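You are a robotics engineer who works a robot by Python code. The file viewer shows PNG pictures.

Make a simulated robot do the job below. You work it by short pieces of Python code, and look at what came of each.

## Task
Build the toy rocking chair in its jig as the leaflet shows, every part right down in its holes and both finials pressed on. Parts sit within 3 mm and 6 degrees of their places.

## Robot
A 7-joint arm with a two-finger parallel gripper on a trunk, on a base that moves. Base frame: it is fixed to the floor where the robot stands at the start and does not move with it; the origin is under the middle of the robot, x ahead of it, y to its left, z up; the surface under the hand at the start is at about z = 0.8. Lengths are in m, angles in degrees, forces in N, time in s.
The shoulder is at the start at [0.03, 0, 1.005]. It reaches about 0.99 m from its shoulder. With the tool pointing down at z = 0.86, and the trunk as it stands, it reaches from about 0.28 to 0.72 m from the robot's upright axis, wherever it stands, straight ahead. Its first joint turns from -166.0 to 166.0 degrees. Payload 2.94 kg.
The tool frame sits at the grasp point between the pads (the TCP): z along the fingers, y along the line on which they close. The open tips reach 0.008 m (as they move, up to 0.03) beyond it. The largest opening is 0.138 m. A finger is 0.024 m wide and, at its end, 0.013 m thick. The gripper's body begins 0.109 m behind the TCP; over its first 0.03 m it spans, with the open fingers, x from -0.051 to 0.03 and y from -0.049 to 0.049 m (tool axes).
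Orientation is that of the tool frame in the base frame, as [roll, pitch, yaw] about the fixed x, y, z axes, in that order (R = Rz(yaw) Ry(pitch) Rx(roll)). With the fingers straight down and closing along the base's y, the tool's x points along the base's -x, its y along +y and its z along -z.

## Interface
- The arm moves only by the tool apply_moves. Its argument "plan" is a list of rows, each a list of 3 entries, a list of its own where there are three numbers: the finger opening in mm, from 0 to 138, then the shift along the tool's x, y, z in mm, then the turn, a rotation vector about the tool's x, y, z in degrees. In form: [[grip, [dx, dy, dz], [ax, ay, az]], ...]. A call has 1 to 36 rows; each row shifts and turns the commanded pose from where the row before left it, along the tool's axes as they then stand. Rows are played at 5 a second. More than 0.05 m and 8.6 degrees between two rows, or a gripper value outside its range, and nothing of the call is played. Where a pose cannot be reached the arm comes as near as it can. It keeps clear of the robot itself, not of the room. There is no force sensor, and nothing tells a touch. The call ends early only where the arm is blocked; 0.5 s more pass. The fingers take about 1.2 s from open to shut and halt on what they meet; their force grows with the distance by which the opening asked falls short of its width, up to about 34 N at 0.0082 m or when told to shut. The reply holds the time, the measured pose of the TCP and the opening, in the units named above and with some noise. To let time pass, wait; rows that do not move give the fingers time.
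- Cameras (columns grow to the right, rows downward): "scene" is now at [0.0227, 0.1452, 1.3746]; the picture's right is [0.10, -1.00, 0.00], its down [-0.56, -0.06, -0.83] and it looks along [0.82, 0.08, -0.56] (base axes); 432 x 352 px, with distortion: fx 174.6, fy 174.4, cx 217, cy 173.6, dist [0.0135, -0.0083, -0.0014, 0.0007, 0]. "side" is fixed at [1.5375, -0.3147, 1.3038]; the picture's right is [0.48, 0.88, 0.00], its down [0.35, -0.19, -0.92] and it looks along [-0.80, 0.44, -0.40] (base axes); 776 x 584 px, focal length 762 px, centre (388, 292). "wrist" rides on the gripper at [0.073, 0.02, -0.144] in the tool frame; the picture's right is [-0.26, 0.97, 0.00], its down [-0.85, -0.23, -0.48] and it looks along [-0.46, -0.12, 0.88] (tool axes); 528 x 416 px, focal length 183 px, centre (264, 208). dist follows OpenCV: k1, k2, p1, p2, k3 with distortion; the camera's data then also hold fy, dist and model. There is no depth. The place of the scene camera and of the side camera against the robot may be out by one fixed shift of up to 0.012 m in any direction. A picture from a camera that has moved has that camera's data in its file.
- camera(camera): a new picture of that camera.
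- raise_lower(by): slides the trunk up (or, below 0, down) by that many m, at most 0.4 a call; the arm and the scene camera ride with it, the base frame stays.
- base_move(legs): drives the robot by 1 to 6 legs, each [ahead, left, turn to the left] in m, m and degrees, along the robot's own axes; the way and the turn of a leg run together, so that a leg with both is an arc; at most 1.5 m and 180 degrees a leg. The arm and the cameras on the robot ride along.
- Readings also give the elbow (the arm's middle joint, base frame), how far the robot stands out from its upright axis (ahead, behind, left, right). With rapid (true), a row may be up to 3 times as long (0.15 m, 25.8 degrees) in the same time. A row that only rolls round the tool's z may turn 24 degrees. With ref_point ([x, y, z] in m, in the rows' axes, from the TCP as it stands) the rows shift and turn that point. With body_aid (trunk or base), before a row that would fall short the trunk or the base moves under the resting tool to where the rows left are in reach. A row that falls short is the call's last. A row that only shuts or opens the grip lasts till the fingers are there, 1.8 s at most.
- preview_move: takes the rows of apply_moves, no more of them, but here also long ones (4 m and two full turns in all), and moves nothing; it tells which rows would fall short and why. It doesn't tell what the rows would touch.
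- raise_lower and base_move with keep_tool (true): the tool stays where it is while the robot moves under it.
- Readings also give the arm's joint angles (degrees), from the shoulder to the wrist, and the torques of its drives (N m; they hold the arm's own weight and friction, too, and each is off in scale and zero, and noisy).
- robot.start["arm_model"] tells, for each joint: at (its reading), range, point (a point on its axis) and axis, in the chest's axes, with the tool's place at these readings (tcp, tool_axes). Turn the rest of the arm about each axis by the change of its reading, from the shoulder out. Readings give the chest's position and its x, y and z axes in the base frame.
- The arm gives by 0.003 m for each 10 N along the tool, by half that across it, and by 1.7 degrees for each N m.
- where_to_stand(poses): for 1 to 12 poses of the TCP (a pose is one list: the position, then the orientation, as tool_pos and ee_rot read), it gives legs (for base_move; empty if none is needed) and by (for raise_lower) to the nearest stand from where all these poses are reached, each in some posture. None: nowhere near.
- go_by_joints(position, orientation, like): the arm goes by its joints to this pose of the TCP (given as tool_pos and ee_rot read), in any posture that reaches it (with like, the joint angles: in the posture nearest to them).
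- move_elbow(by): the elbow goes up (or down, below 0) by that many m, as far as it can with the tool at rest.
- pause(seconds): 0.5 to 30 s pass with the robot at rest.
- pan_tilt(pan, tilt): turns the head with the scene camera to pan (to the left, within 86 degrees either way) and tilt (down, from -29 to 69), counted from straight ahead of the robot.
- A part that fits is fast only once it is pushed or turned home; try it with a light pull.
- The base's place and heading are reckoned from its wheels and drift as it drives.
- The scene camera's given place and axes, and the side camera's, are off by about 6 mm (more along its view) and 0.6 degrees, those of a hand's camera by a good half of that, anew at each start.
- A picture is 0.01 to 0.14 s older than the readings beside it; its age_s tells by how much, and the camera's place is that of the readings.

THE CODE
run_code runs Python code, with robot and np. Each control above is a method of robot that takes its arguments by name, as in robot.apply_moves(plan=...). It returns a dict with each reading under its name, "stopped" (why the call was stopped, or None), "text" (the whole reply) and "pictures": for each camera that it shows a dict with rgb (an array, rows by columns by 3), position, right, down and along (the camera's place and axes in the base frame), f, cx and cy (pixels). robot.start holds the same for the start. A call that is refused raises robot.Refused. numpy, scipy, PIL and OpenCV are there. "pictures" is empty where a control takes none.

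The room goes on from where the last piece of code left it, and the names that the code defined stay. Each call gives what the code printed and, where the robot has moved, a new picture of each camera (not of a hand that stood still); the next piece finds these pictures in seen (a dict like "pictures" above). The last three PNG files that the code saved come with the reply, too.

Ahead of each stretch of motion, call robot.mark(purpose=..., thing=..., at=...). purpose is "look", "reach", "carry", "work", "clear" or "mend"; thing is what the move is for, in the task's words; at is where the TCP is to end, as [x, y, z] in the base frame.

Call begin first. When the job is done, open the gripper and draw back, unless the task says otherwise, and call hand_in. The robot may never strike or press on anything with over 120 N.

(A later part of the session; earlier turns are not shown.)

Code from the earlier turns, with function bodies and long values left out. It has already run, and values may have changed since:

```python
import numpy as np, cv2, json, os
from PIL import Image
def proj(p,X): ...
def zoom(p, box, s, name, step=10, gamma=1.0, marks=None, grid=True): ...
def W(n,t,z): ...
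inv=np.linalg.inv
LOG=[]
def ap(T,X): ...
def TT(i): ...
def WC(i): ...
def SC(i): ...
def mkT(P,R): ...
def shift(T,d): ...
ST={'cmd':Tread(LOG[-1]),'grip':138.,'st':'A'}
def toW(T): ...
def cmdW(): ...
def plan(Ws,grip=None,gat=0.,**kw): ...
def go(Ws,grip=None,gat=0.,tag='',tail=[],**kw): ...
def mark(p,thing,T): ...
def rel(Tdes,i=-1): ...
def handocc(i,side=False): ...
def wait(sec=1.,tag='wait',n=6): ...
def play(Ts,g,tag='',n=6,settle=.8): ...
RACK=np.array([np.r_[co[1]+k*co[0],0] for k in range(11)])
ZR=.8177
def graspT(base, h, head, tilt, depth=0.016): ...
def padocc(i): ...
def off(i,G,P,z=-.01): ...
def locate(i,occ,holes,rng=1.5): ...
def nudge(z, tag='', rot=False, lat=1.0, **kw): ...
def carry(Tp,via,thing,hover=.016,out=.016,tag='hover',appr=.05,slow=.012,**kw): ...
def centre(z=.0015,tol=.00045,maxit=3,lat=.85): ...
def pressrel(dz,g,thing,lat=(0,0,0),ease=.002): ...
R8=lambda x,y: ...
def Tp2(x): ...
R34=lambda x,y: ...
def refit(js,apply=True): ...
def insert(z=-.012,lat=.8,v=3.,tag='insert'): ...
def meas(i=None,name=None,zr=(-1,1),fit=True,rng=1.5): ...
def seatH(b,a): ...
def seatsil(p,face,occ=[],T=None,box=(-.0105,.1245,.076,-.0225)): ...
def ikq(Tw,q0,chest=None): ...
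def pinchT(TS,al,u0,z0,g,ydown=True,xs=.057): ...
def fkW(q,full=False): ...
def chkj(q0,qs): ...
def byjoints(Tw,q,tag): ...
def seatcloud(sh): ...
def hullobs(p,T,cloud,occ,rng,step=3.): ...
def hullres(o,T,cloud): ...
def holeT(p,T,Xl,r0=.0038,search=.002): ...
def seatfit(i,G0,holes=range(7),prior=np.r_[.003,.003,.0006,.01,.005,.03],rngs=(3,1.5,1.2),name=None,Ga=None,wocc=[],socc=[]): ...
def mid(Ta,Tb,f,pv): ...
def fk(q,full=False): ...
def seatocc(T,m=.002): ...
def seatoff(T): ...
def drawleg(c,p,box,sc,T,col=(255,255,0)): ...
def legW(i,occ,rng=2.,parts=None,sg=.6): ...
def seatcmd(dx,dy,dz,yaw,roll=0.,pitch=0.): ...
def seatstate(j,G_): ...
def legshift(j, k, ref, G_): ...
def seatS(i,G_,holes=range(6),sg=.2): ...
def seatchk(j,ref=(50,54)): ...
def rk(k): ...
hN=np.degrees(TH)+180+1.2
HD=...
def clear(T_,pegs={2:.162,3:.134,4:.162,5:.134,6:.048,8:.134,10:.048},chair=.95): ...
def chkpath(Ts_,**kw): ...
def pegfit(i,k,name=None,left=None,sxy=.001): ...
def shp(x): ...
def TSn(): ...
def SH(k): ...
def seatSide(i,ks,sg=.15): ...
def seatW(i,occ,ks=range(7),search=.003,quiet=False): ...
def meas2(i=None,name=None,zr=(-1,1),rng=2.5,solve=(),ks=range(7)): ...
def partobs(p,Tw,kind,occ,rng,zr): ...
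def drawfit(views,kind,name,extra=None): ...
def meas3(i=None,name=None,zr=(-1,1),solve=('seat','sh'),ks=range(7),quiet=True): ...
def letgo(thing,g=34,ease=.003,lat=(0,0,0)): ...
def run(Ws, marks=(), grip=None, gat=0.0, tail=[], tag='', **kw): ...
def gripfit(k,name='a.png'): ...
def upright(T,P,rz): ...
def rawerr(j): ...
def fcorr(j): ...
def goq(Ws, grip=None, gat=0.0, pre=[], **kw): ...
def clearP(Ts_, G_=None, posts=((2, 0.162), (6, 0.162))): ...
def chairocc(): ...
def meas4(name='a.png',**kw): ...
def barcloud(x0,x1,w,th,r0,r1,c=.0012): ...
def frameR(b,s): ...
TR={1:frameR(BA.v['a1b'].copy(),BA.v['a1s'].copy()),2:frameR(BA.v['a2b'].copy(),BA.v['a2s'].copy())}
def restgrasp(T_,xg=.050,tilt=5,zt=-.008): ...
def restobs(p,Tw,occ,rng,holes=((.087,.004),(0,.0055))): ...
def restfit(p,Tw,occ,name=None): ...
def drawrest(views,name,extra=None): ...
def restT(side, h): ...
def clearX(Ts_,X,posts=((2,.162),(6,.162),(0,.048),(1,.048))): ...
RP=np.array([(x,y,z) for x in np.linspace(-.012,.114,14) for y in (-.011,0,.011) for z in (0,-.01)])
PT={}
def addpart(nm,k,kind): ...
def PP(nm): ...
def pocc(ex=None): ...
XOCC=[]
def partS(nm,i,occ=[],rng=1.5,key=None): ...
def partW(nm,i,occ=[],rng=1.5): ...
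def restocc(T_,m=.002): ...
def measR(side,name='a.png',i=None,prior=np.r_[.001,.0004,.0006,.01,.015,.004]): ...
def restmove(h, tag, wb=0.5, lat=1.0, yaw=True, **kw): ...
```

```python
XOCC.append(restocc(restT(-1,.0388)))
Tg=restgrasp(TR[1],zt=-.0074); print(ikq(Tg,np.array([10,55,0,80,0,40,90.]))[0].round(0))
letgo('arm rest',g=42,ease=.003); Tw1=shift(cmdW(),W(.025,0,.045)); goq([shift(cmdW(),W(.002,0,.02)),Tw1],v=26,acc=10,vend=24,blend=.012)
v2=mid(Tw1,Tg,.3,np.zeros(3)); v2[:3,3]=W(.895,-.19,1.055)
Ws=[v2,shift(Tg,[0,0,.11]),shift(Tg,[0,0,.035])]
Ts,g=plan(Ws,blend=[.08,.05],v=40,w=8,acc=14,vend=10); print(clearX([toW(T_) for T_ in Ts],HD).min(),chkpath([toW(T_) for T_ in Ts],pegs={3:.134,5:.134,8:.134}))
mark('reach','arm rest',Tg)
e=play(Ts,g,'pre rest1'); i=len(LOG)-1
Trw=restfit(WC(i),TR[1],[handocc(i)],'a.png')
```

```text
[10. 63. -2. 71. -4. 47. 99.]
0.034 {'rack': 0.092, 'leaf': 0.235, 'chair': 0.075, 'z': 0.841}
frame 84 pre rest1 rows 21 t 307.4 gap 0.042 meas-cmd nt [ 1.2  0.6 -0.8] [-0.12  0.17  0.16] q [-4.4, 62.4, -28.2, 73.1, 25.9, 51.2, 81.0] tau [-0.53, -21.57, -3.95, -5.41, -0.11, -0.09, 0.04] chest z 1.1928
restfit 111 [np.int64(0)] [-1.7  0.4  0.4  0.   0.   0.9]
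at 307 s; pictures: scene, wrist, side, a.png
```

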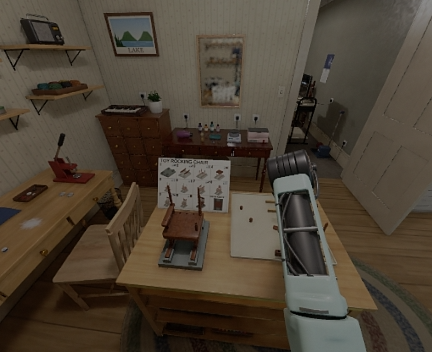

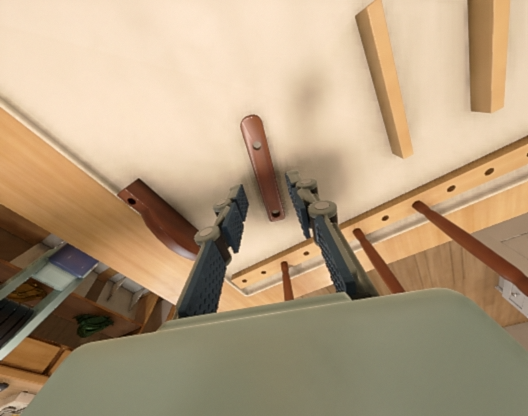

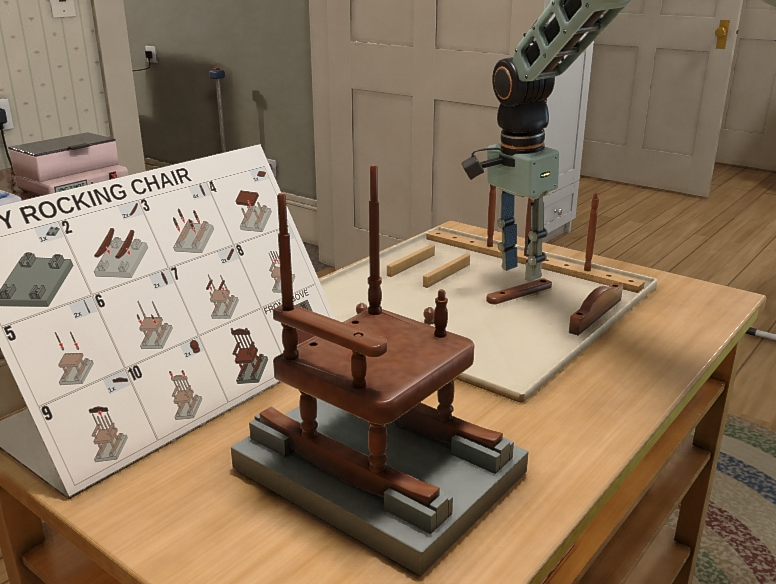

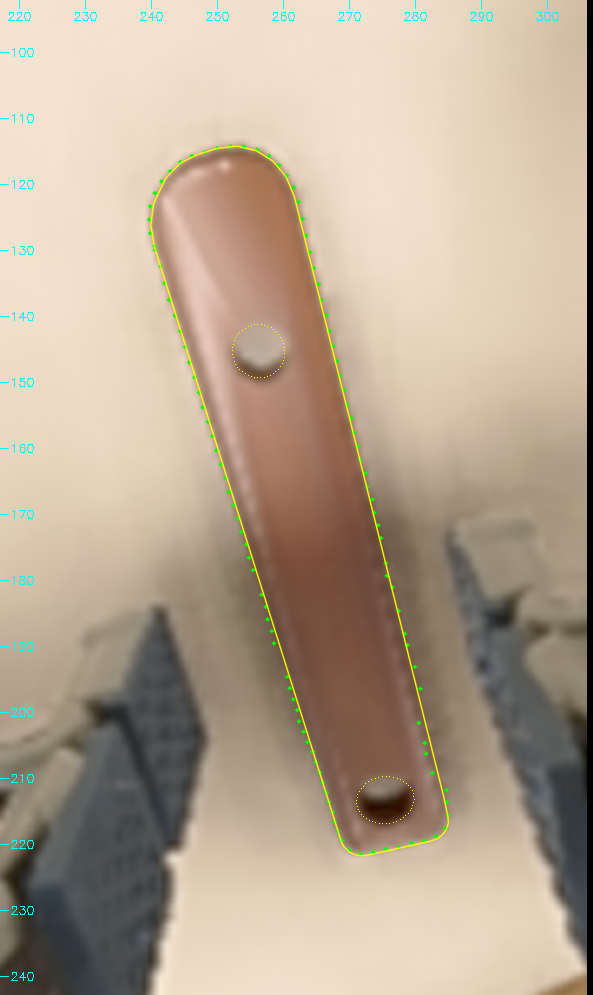

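```python
Tg=restgrasp(Trw,zt=-.0074); Tgc=rel(Tg,84); Tgc=shift(Tgc,.5*rawerr(84)); Tgc[2,3]=Tg[2,3]-.0005
e=go([Tgc],v=12,acc=7,vend=4,tail=[42,0],tag='grip rest1'); i=len(LOG)-1
Tr2=restfit(WC(i),Trw,[padocc(i)],'a.png'); GR=inv(TT(i))@Tr2; print((GR[:3,3]*1000).round(1),GR[:3,:3].round(3))
Tp=restT(1,.162)@inv(GR)
Tc0=cmdW(); v1=shift(Tc0,[0,0,.08]); v2=mid(Tc0,Tp,.7,np.zeros(3)); v2[:3,3]=W(.845,-.13,1.17); via=[v1,v2]
Tt_,_=plan(via+[shift(Tp,[0,0,.036]),shift(Tp,[0,0,.006])],blend=[.04,.09,.03]); print(clearX([toW(T_) for T_ in Tt_],np.vstack([HD,ap(GR,RP)])),chkpath([toW(T_) for T_ in Tt_],pegs={3:.134,5:.134,8:.134}))
print(min(np.min(np.hypot(np.linalg.norm(ap(toW(T_)@GR,RP)[:,:2]-RACK[k][:2],axis=1),np.maximum(0,ap(toW(T_)@GR,RP)[:,2]-ZR-.134))) for T_ in Tt_ for k in (3,5,8)))
```

```text
frame 85 grip rest1 rows 8 t 310.3 gap 0.0217 meas-cmd nt [1.6 0.3 0.9] [-0.2  -0.06 -0.16] q [-3.6, 66.2, -27.3, 71.3, 26.7, 49.4, 81.4] tau [-0.22, -22.45, -4.03, -5.39, -0.18, -0.1, 0.04] chest z 1.1928
restfit 81 [] [-0.2  1.3  0.5  0.   0.  -0.1]
[-50.4   0.1  25.9] [[ 0.996 -0.005 -0.087]
 [-0.006 -1.    -0.004]
 [-0.087  0.005 -0.996]]
[0.307 0.307 0.304 0.29  0.27  0.255 0.234 0.206 0.182 0.165 0.158 0.162 0.157 0.129 0.102 0.078 0.052 0.044 0.031 0.014 0.006] {'rack': 0.085, 'leaf': 0.234, 'chair': 0.164, 'z': 0.814}
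0.08091467015455757
at 310 s; pictures: scene, wrist, side, a.png
```

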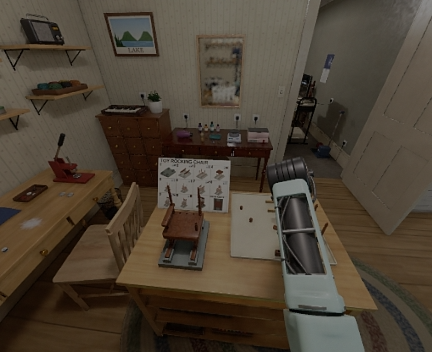

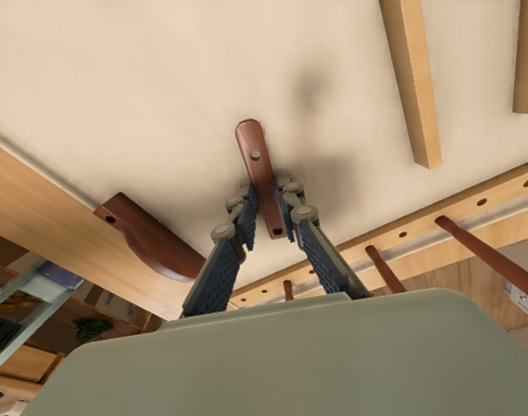

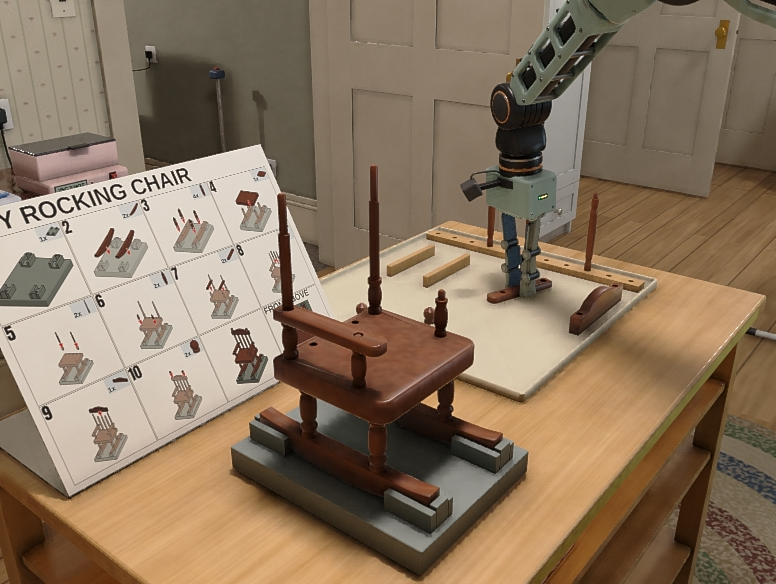

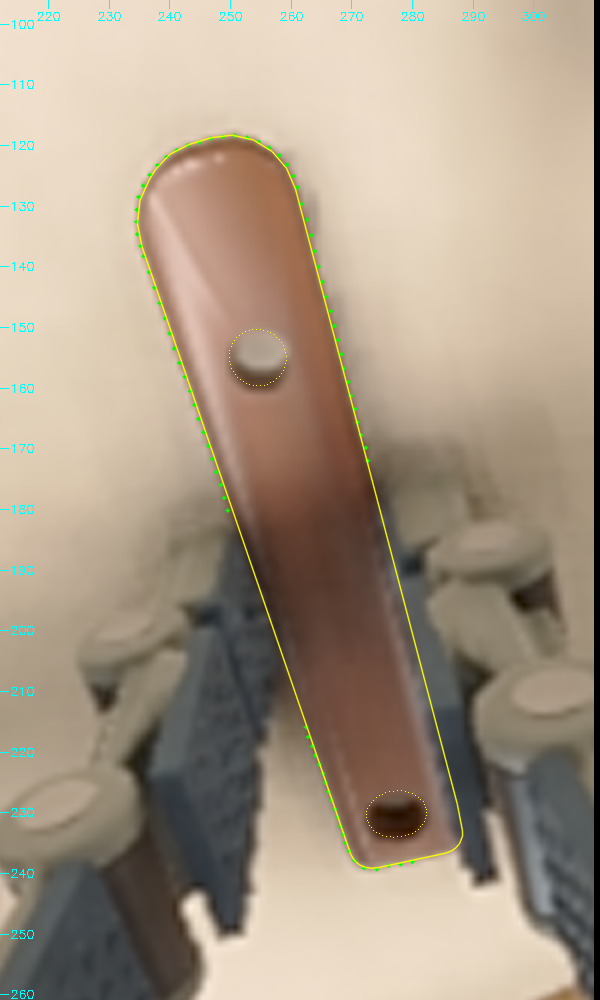

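```python
def sideshift(nm,i,bands=((.003,.035),(.055,.12),(.127,.16))):
    T_=PP(nm); kind=PT[nm][1]; out=[]
    for zr in bands:
        Xb,uv,n,w=partobs(SC(i),T_,kind,pocc(nm)+[handocc(i,True)]+XOCC,2.5,zr); d=(uv-proj(SC(i),ap(T_,Xb)))[:,0]; L_=n[:,0]<-.9; R_=n[:,0]>.9
        out.append(round(float((np.median(d[L_])+np.median(d[R_]))/2),2) if L_.sum()>2 and R_.sum()>2 else None)
    return out
for j in (78,85): print(j,{nm:sideshift(nm,j) for nm in PT})
e=carry(Tp,via,'arm rest',hover=.006,out=0,appr=.03,slow=.008,blend=[.04,.09,.025],acc=12)
CUR=dict(G=GR); measR(1)
```

```text
78 {'P2': [-0.07, -0.08, -0.14], 'P6': [0.06, -0.19, -0.05], 'A0': [0.09, None, None], 'A1': [0.07, None, None]}
85 {'P2': [-0.23, -0.41, -0.49], 'P6': [-0.07, -0.26, -0.06], 'A0': [-0.46, None, None], 'A1': [0.01, None, None]}
frame 86 hover rows 26 t 316.6 gap 0.0217 meas-cmd nt [0.2 1.3 0.5] [-0.29 -0.11 -0.16] q [-36.8, 27.3, -8.4, 81.7, 1.7, 67.0, 28.9] tau [-0.66, -17.01, -0.54, -7.57, -0.08, -0.2, 0.05] chest z 1.1938
f [ 1.2  0.2 -0.4  0.1  1.9 -0. ] [3, 4] [97, 0, 3, 0] n 80 84 [np.float64(0.087)] slip [-0.1  0.1  0.5  6.5 -1.4 -1.3]
big-post [0.16 1.32 6.38] small-armpost [  0.67   0.92 120.72] h 168.6 tilt [-0.31 -0.09]
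at 317 s; pictures: scene, wrist, side, a.png
```

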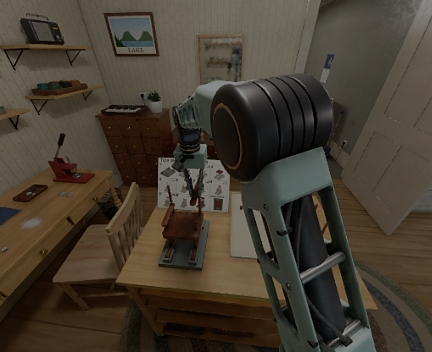

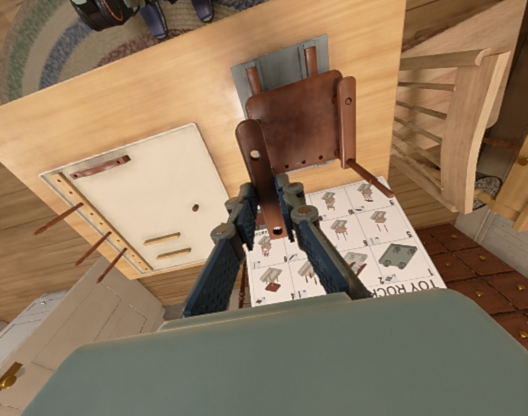

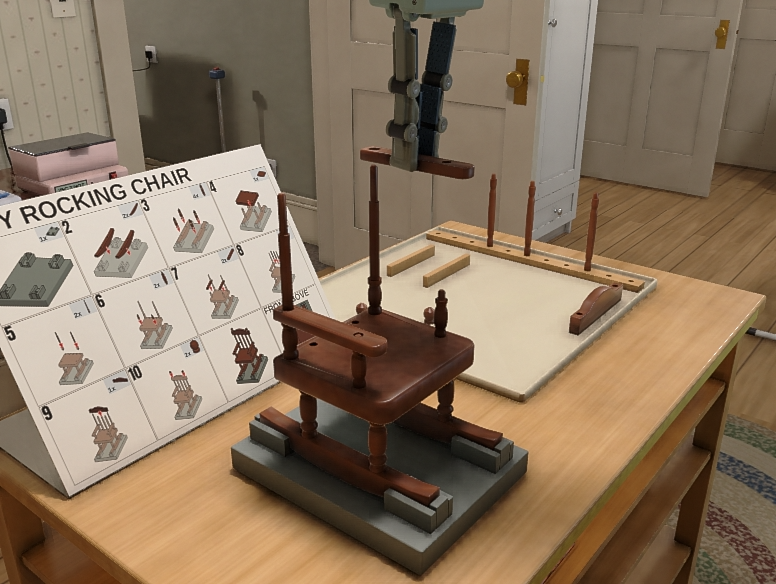

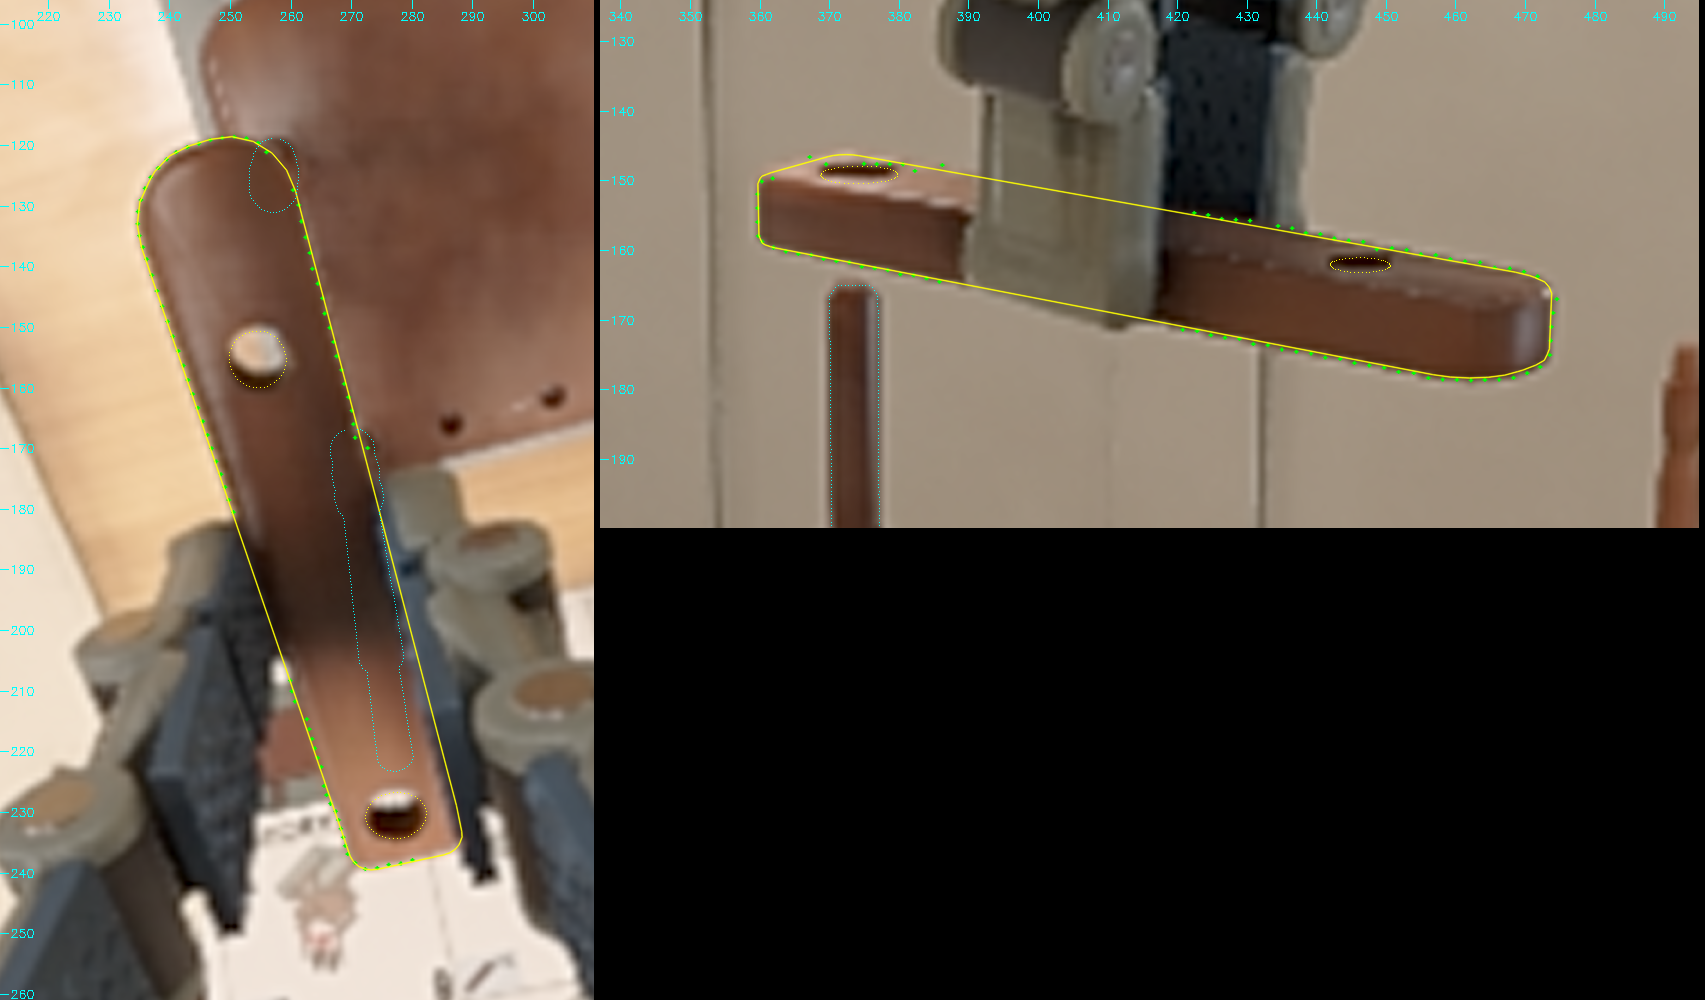

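```python
mark('work','arm rest',restT(1,.038)@inv(CUR['G']))
e=restmove(.128,'rest step',wb=1.,lat=.85); CUR['on']=1; measR(1)
```

```text
frame 87 rest step rows 7 t 319.3 gap 0.0217 meas-cmd nt [0.7 0.8 0.9] [-0.25 -0.14  0.16] q [-36.6, 29.3, -8.0, 85.4, 1.9, 61.3, 28.5] tau [-0.42, -17.78, -0.84, -7.82, -0.11, -0.24, 0.1] chest z 1.1938
f [ 0.5 -0.4 -0.3 -0.4  1.1  0.6] [3, 4] [131, 15, 5, 0] n 74 70 [np.float64(0.087)] slip [-0.1  0.2  0.5  6.7 -1.4 -2. ]
big-post [-0.01  0.17  0.  ] small-armpost [ 0.41  0.5  80.41] h 128.4 tilt [-0.28 -0.12]
at 319 s; pictures: scene, wrist, side, a.png
```

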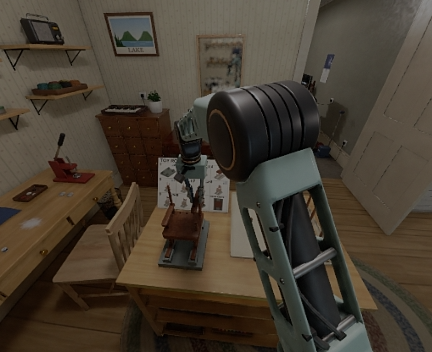

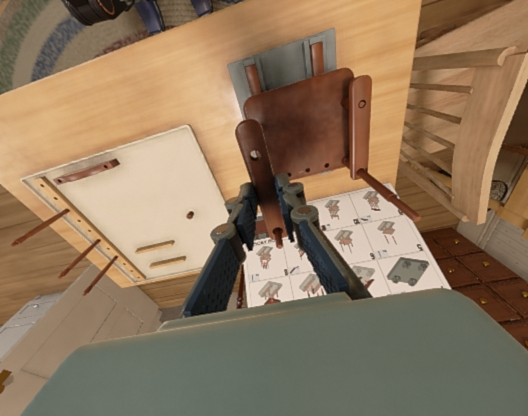

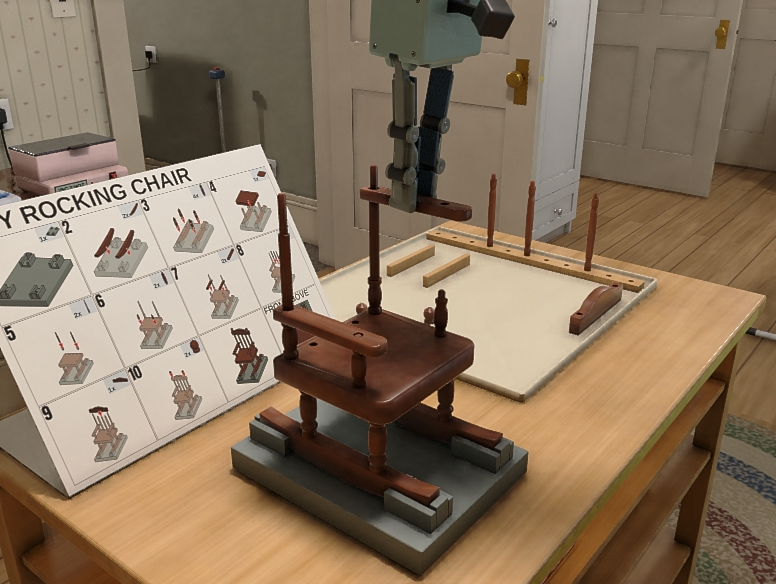

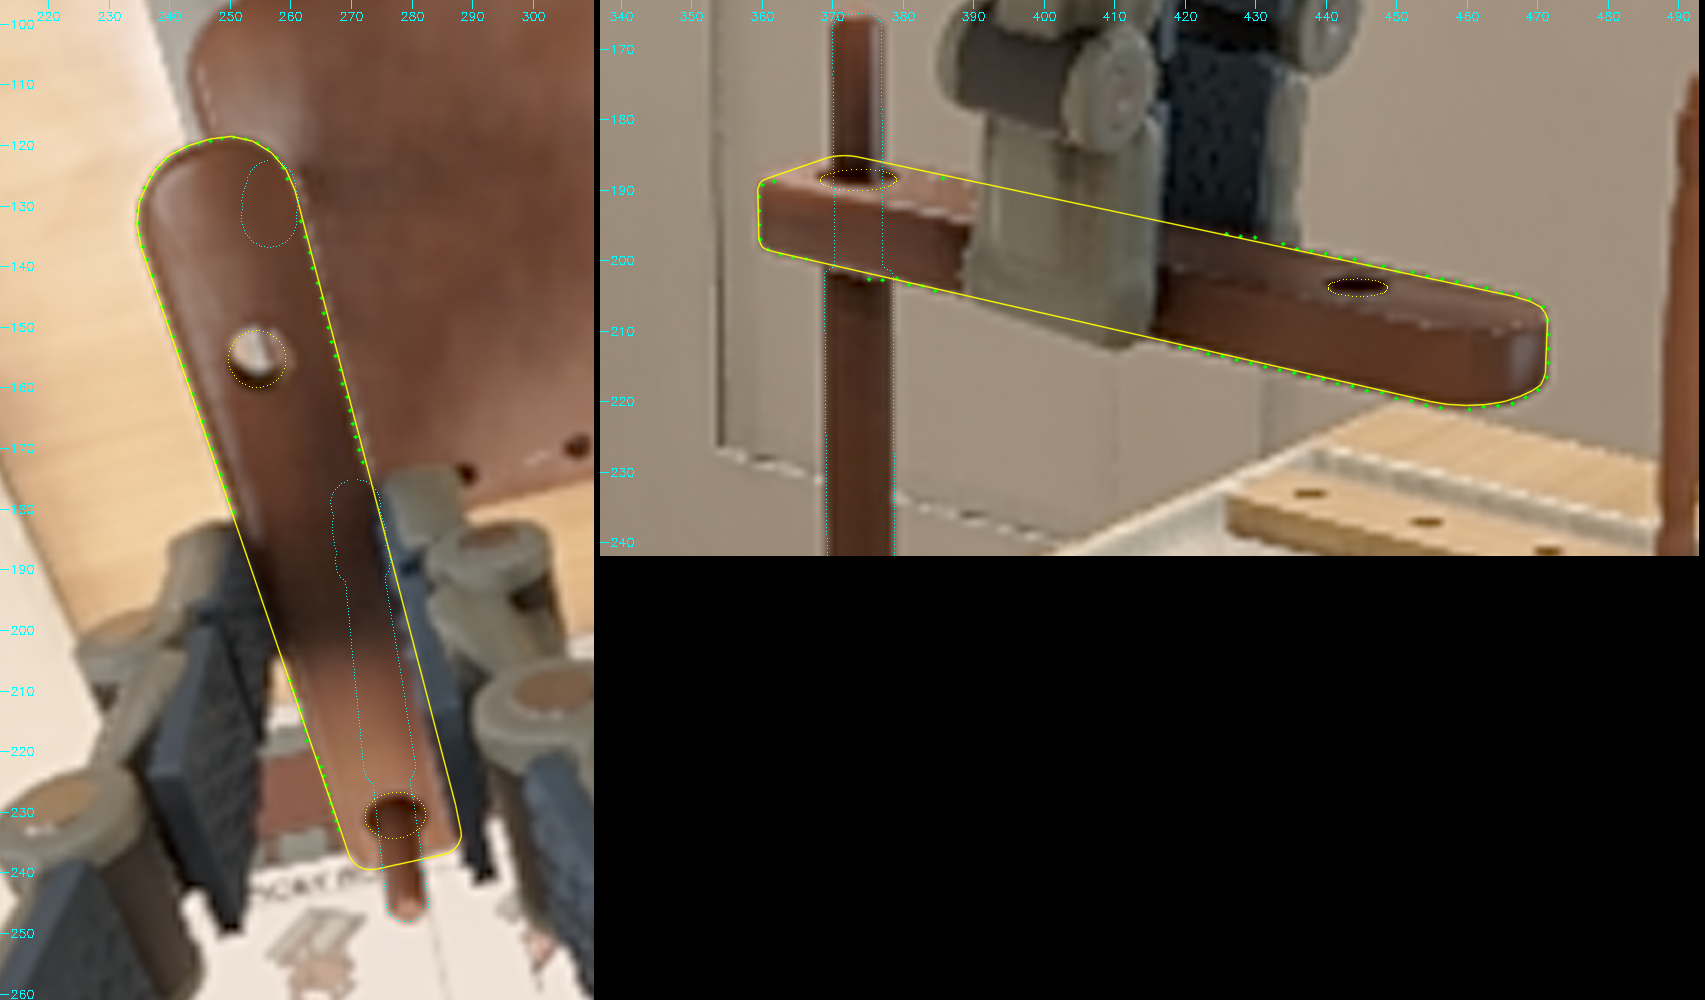

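```python
tau0=ST['r']['joint torques'][1]; c_=CUR
r=goq([shift(cmdW(),[0,0,-.010])],v=2.5,acc=1.8,vend=2.5); dz_=r['tool_pos'][2]-ST['cmd'][2,3]; print('z err',round(dz_*1000,1),'tau2',r['joint torques'][1],tau0)
if dz_<.0022 and r['joint torques'][1]-tau0<1.5:
    c_['h']-=.010; e=restmove(.0515,'rest low',wb=.3,lat=.7,v=12,acc=5,vend=3)
else: e=wait(.5)
measR(1)
```

```text
z err 0.9 tau2 -17.51 -17.78
frame 88 rest low rows 9 t 323.7 gap 0.0217 meas-cmd nt [0.7 0.6 0.6] [-0.26  0.16 -0.21] q [-36.5, 34.3, -7.6, 90.7, 2.2, 50.7, 29.2] tau [-0.21, -17.85, -0.6, -6.9, -0.1, -0.23, 0.01] chest z 1.1938
f [ 0.1 -0.2 -0.6 -0.6 -1.2  0. ] [3] [119, 33, 10, 0] n 68 67 [np.float64(0.087)] slip [-0.3  0.1  0.5  4.7 -1.3 -1.4]
big-post [-0.9  -0.18  0.  ] small-armpost [-0.64 -0.47  3.4 ] h 52.0 tilt [0.14 0.03]
at 324 s; pictures: scene, wrist, side, a.png
```

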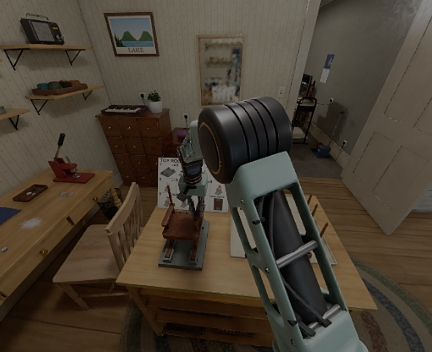

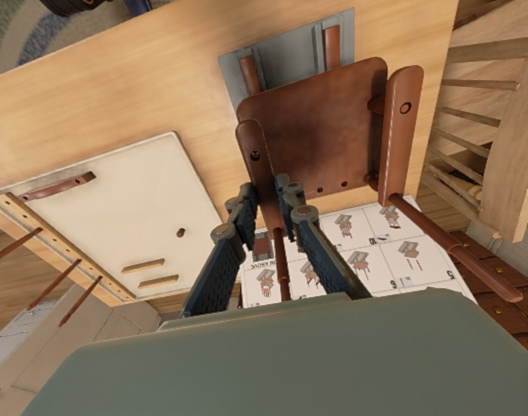

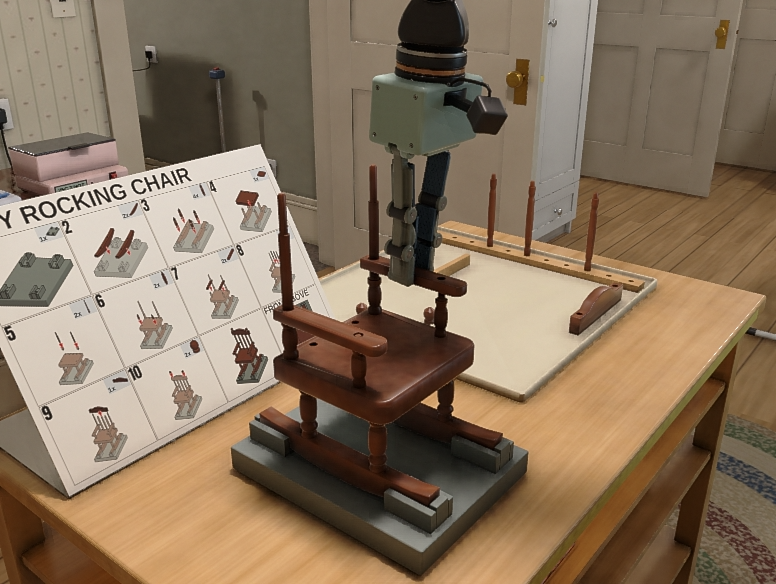

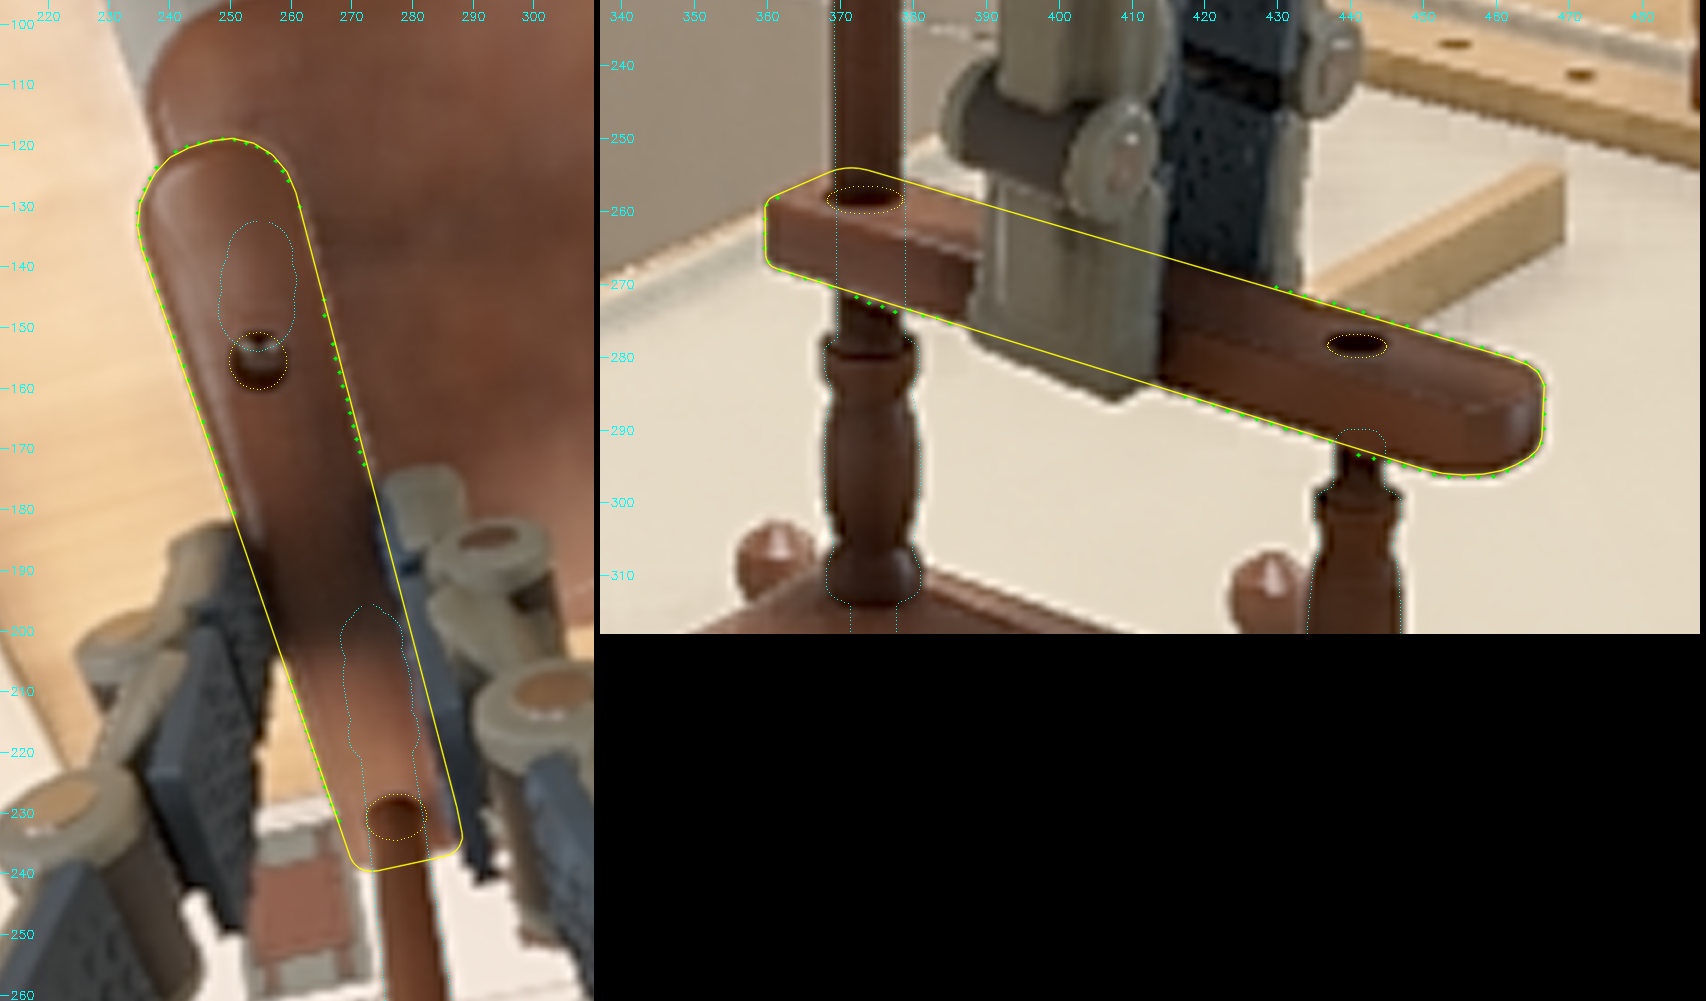

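```python
e=restmove(.0365,'rest down',wb=.2,lat=.75,v=3,acc=1.5,vend=3); measR(1)
```

```text
frame 89 rest down rows 7 t 326.0 gap 0.0217 meas-cmd nt [ 0.5 -0.1  4.4] [-0.27  0.23  0.19] q [-36.3, 35.3, -7.3, 91.2, 2.3, 49.3, 28.7] tau [-0.52, -13.73, -0.08, -4.57, -0.02, -0.26, 0.07] chest z 1.194
f [ 0.4 -0.6 -0.7 -1.2  0.8  1.4] [3] [99, 32, 14, 4] n 61 66 [np.float64(0.087)] slip [-0.5  0.1  0.4  3.  -3.  -1.8]
big-post [-0.27 -0.84  0.  ] small-armpost [-0.05 -0.45 -8.33] h 40.1 tilt [-0.    0.19]
at 326 s; pictures: scene, wrist, side, a.png
```

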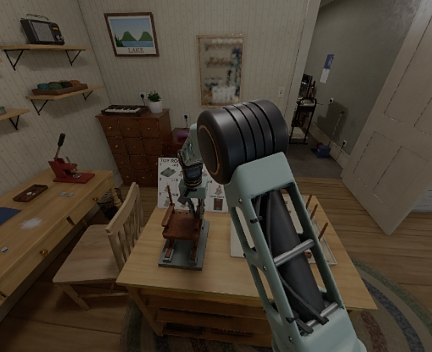

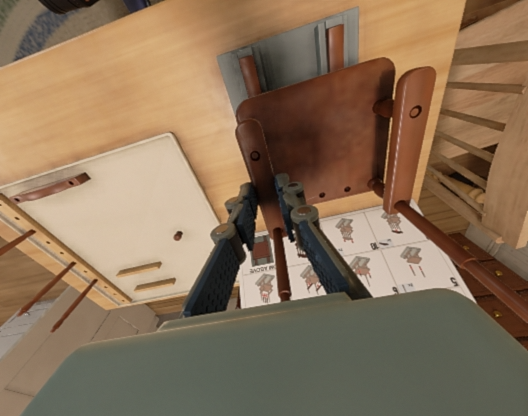

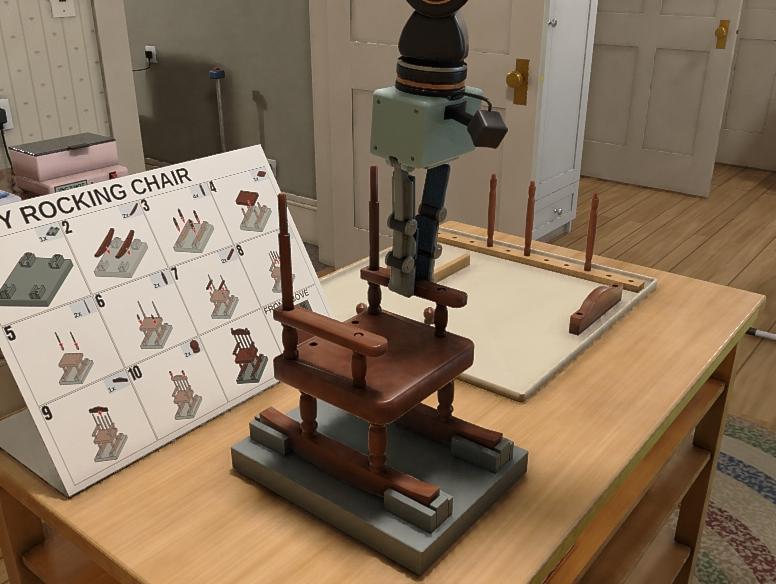

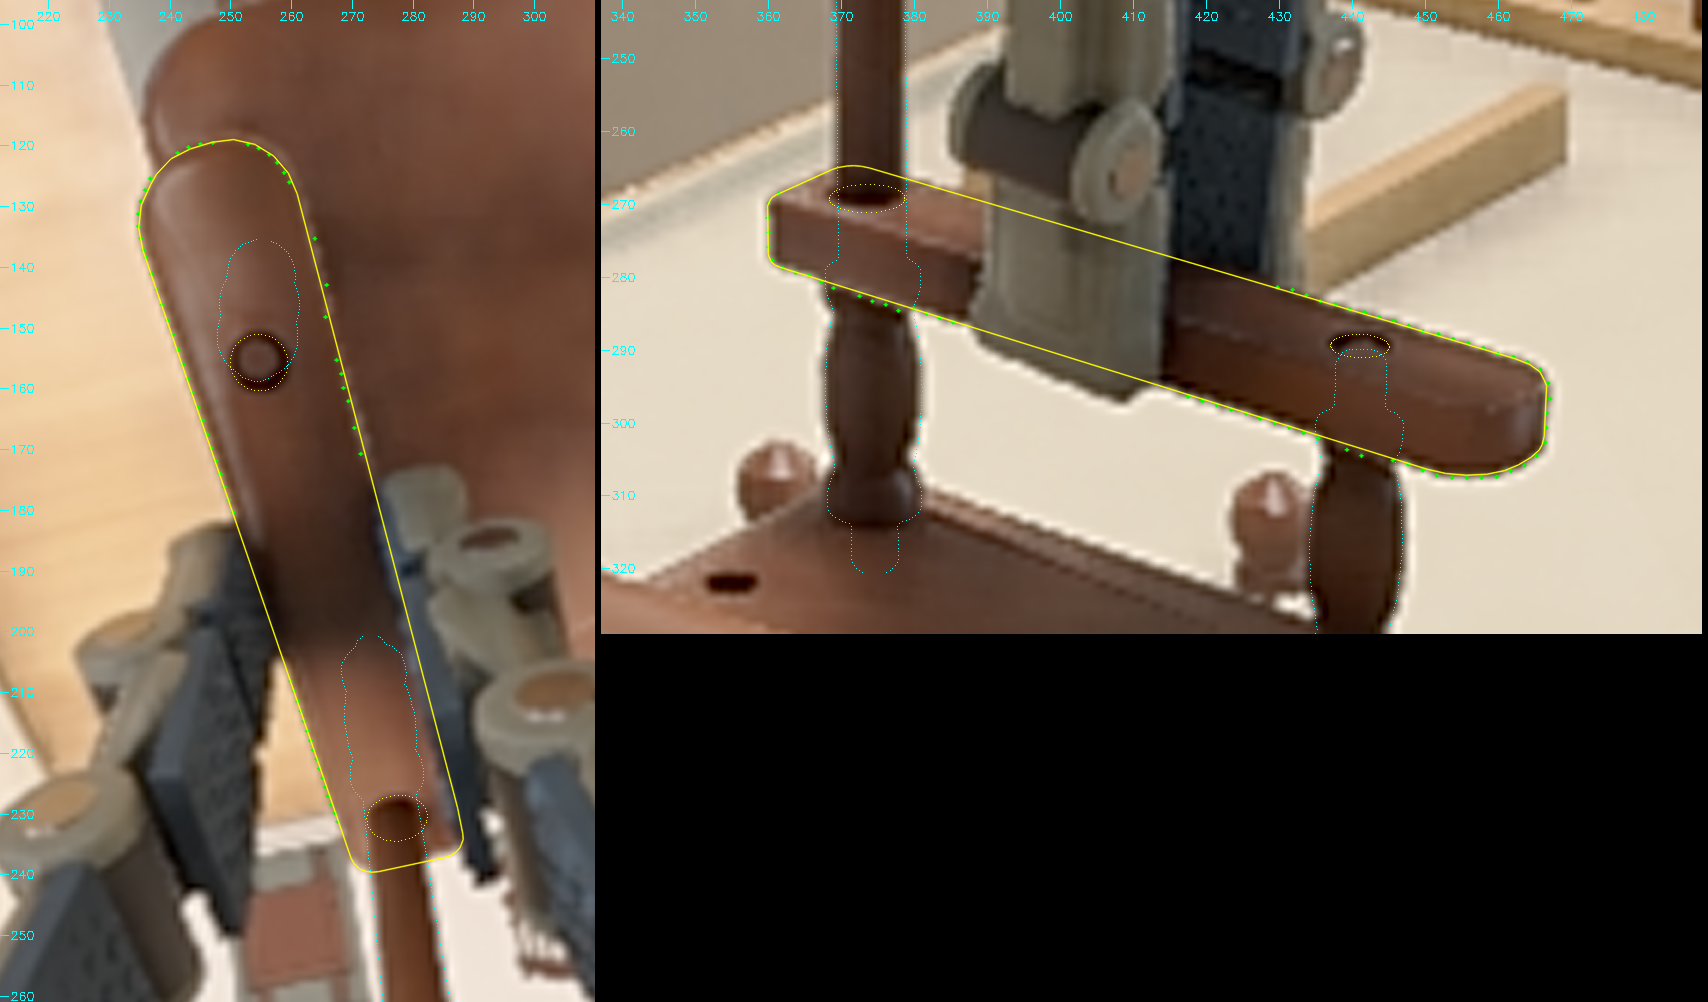

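```python
a=zoom(SC(89),(345,326,371,344),32,None,step=5,gamma=.6); b=zoom(SC(89),(428,280,454,298),32,None,step=5,gamma=.6)
c=zoom(WC(83),(242,146,268,164),32,None,step=5,gamma=.6); d=zoom(WC(89),(242,146,268,164),32,None,step=5,gamma=.6)
Image.fromarray(np.vstack([np.hstack([a,b]),np.hstack([c,d])])).save('a.png')
for j,sd_ in ((83,-1),(89,1)): print(j,toW(LOG[j]['T'])[2,3].round(4),TT(j)[2,3].round(4),SH(2 if sd_<0 else 6)[2].round(4))
```

```text
83 1.0178 1.0184 0.9465
89 1.0169 1.0175 0.9464
at 326 s; pictures: a.png
```

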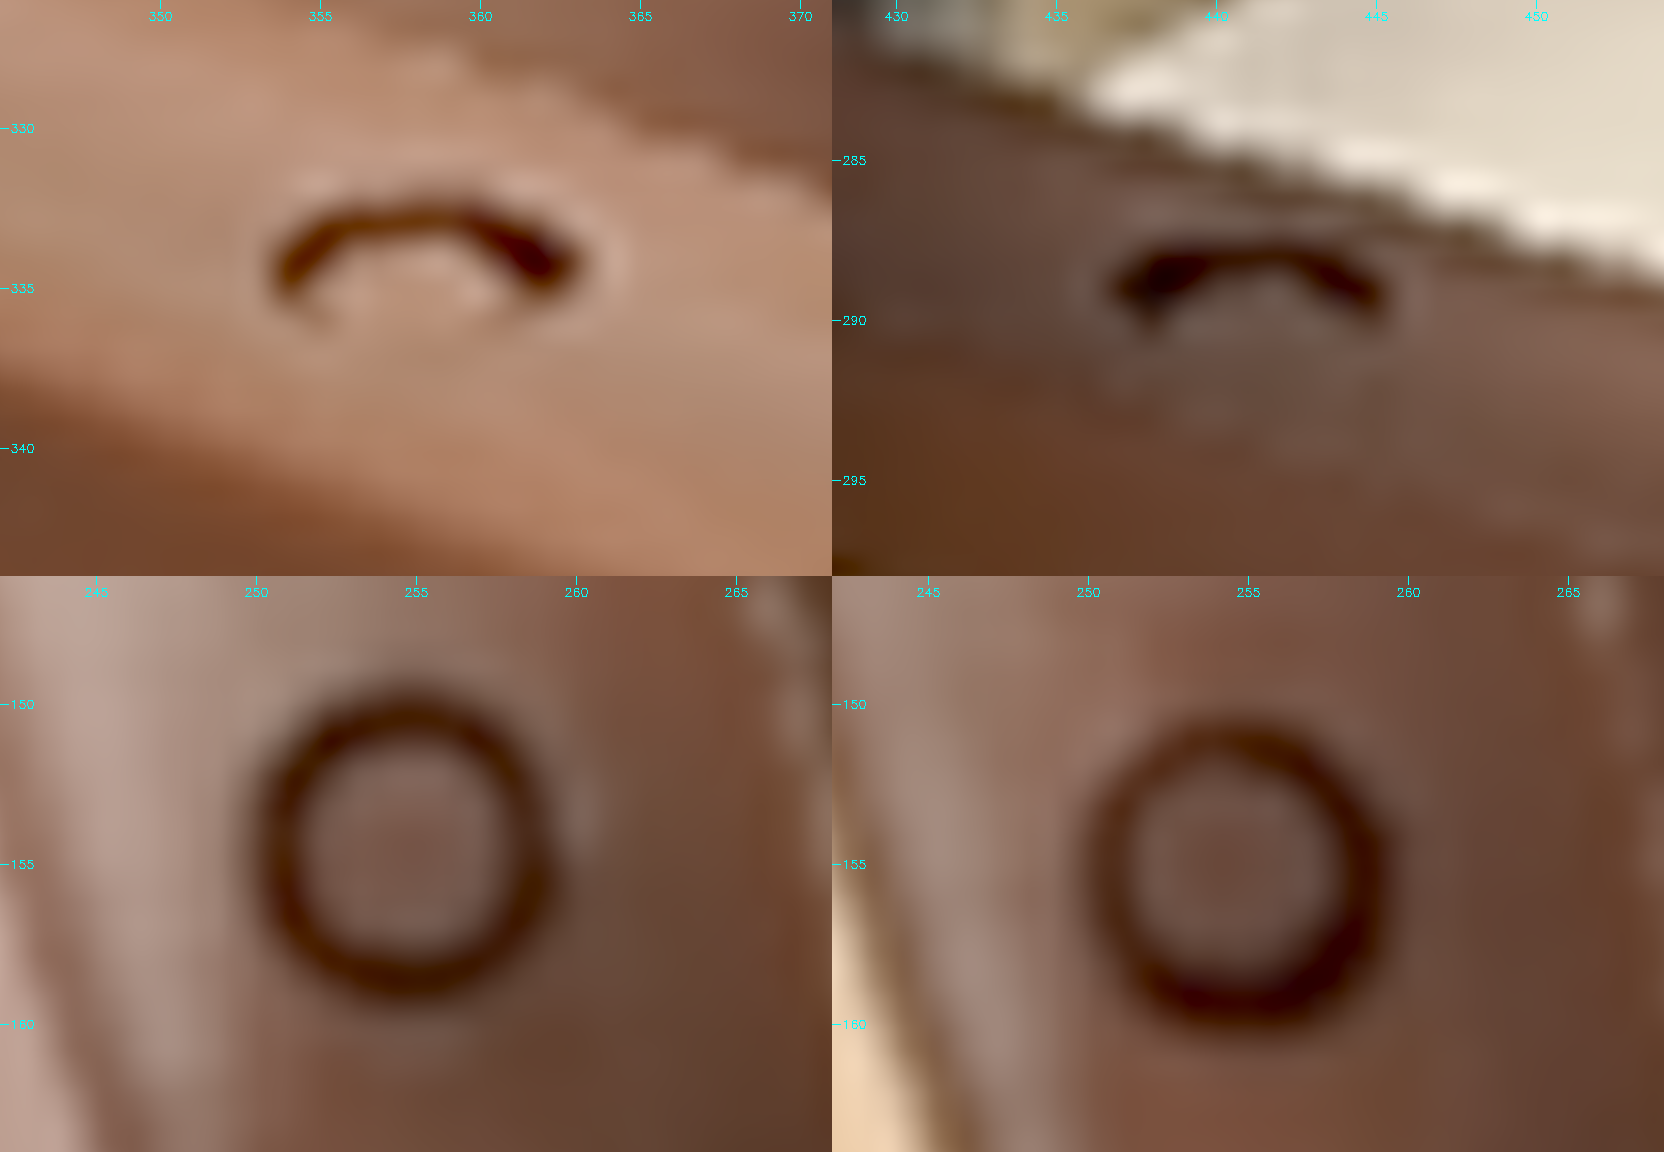

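```python
XOCC.append(restocc(restT(1,.0388)))
PB=rk(3); Tg=graspT(PB,.101,hN-21,20); print(ikq(Tg,np.array([22,65,0,50,0,45,0.])))
letgo('arm rest',g=42,ease=.004); Tw1=shift(cmdW(),W(.022,0,.045)); goq([shift(cmdW(),W(.002,0,.02)),Tw1],v=26,acc=10,vend=24,blend=.012)
v2=mid(Tw1,Tg,.25,np.zeros(3)); v2[:3,3]=W(.87,-.17,1.065)
Ws=[v2,Tg@mkT([0,0,-.11],np.eye(3)),Tg]
Ts,g=plan(Ws,34,1.,blend=[.08,.05],v=42,w=8,acc=14,vend=5); print(clearX([toW(T_) for T_ in Ts],HD).min(),[chkpath([toW(T_)],pegs={5:.134,8:.134})['rack'] for T_ in Ts[-12:]])
mark('reach','spindle',Tg)
e=go(Ws,34,1.,blend=[.08,.05],v=42,w=8,acc=14,vend=5,tail=[34,0],tag='grip spin3'); G1=gripfit(3)
```

```text
(array([21.14765361, 68.92251544,  0.25052631, 44.16954964,  0.23724503, 46.97177084, -1.35464892]), np.float64(0.0004569835065915129))
0.037 [0.142, 0.109, 0.081, 0.057, 0.046, 0.041, 0.043, 0.042, 0.046, 0.043, 0.042, 0.042]
frame 90 grip spin3 rows 25 t 334.4 gap 0.012 meas-cmd nt [ 1.8 -0.1 -0.2] [ 0.02 -0.24  0.18] q [16.8, 69.0, -11.6, 44.5, 14.4, 47.7, -7.3] tau [-0.62, -24.64, -0.91, -8.0, -0.01, -0.57, 0.1] chest z 1.1924
G0 [ 32.5   0.8 108.5]
turnfit n [66, 68] sd [0.39 0.17 0.41 2.15 6.56] bias px [-0.02  0.03]
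[-1.   1.5 -0.4  5.6  2.7  0. ]
at 334 s; pictures: scene, wrist, side, a.png
```

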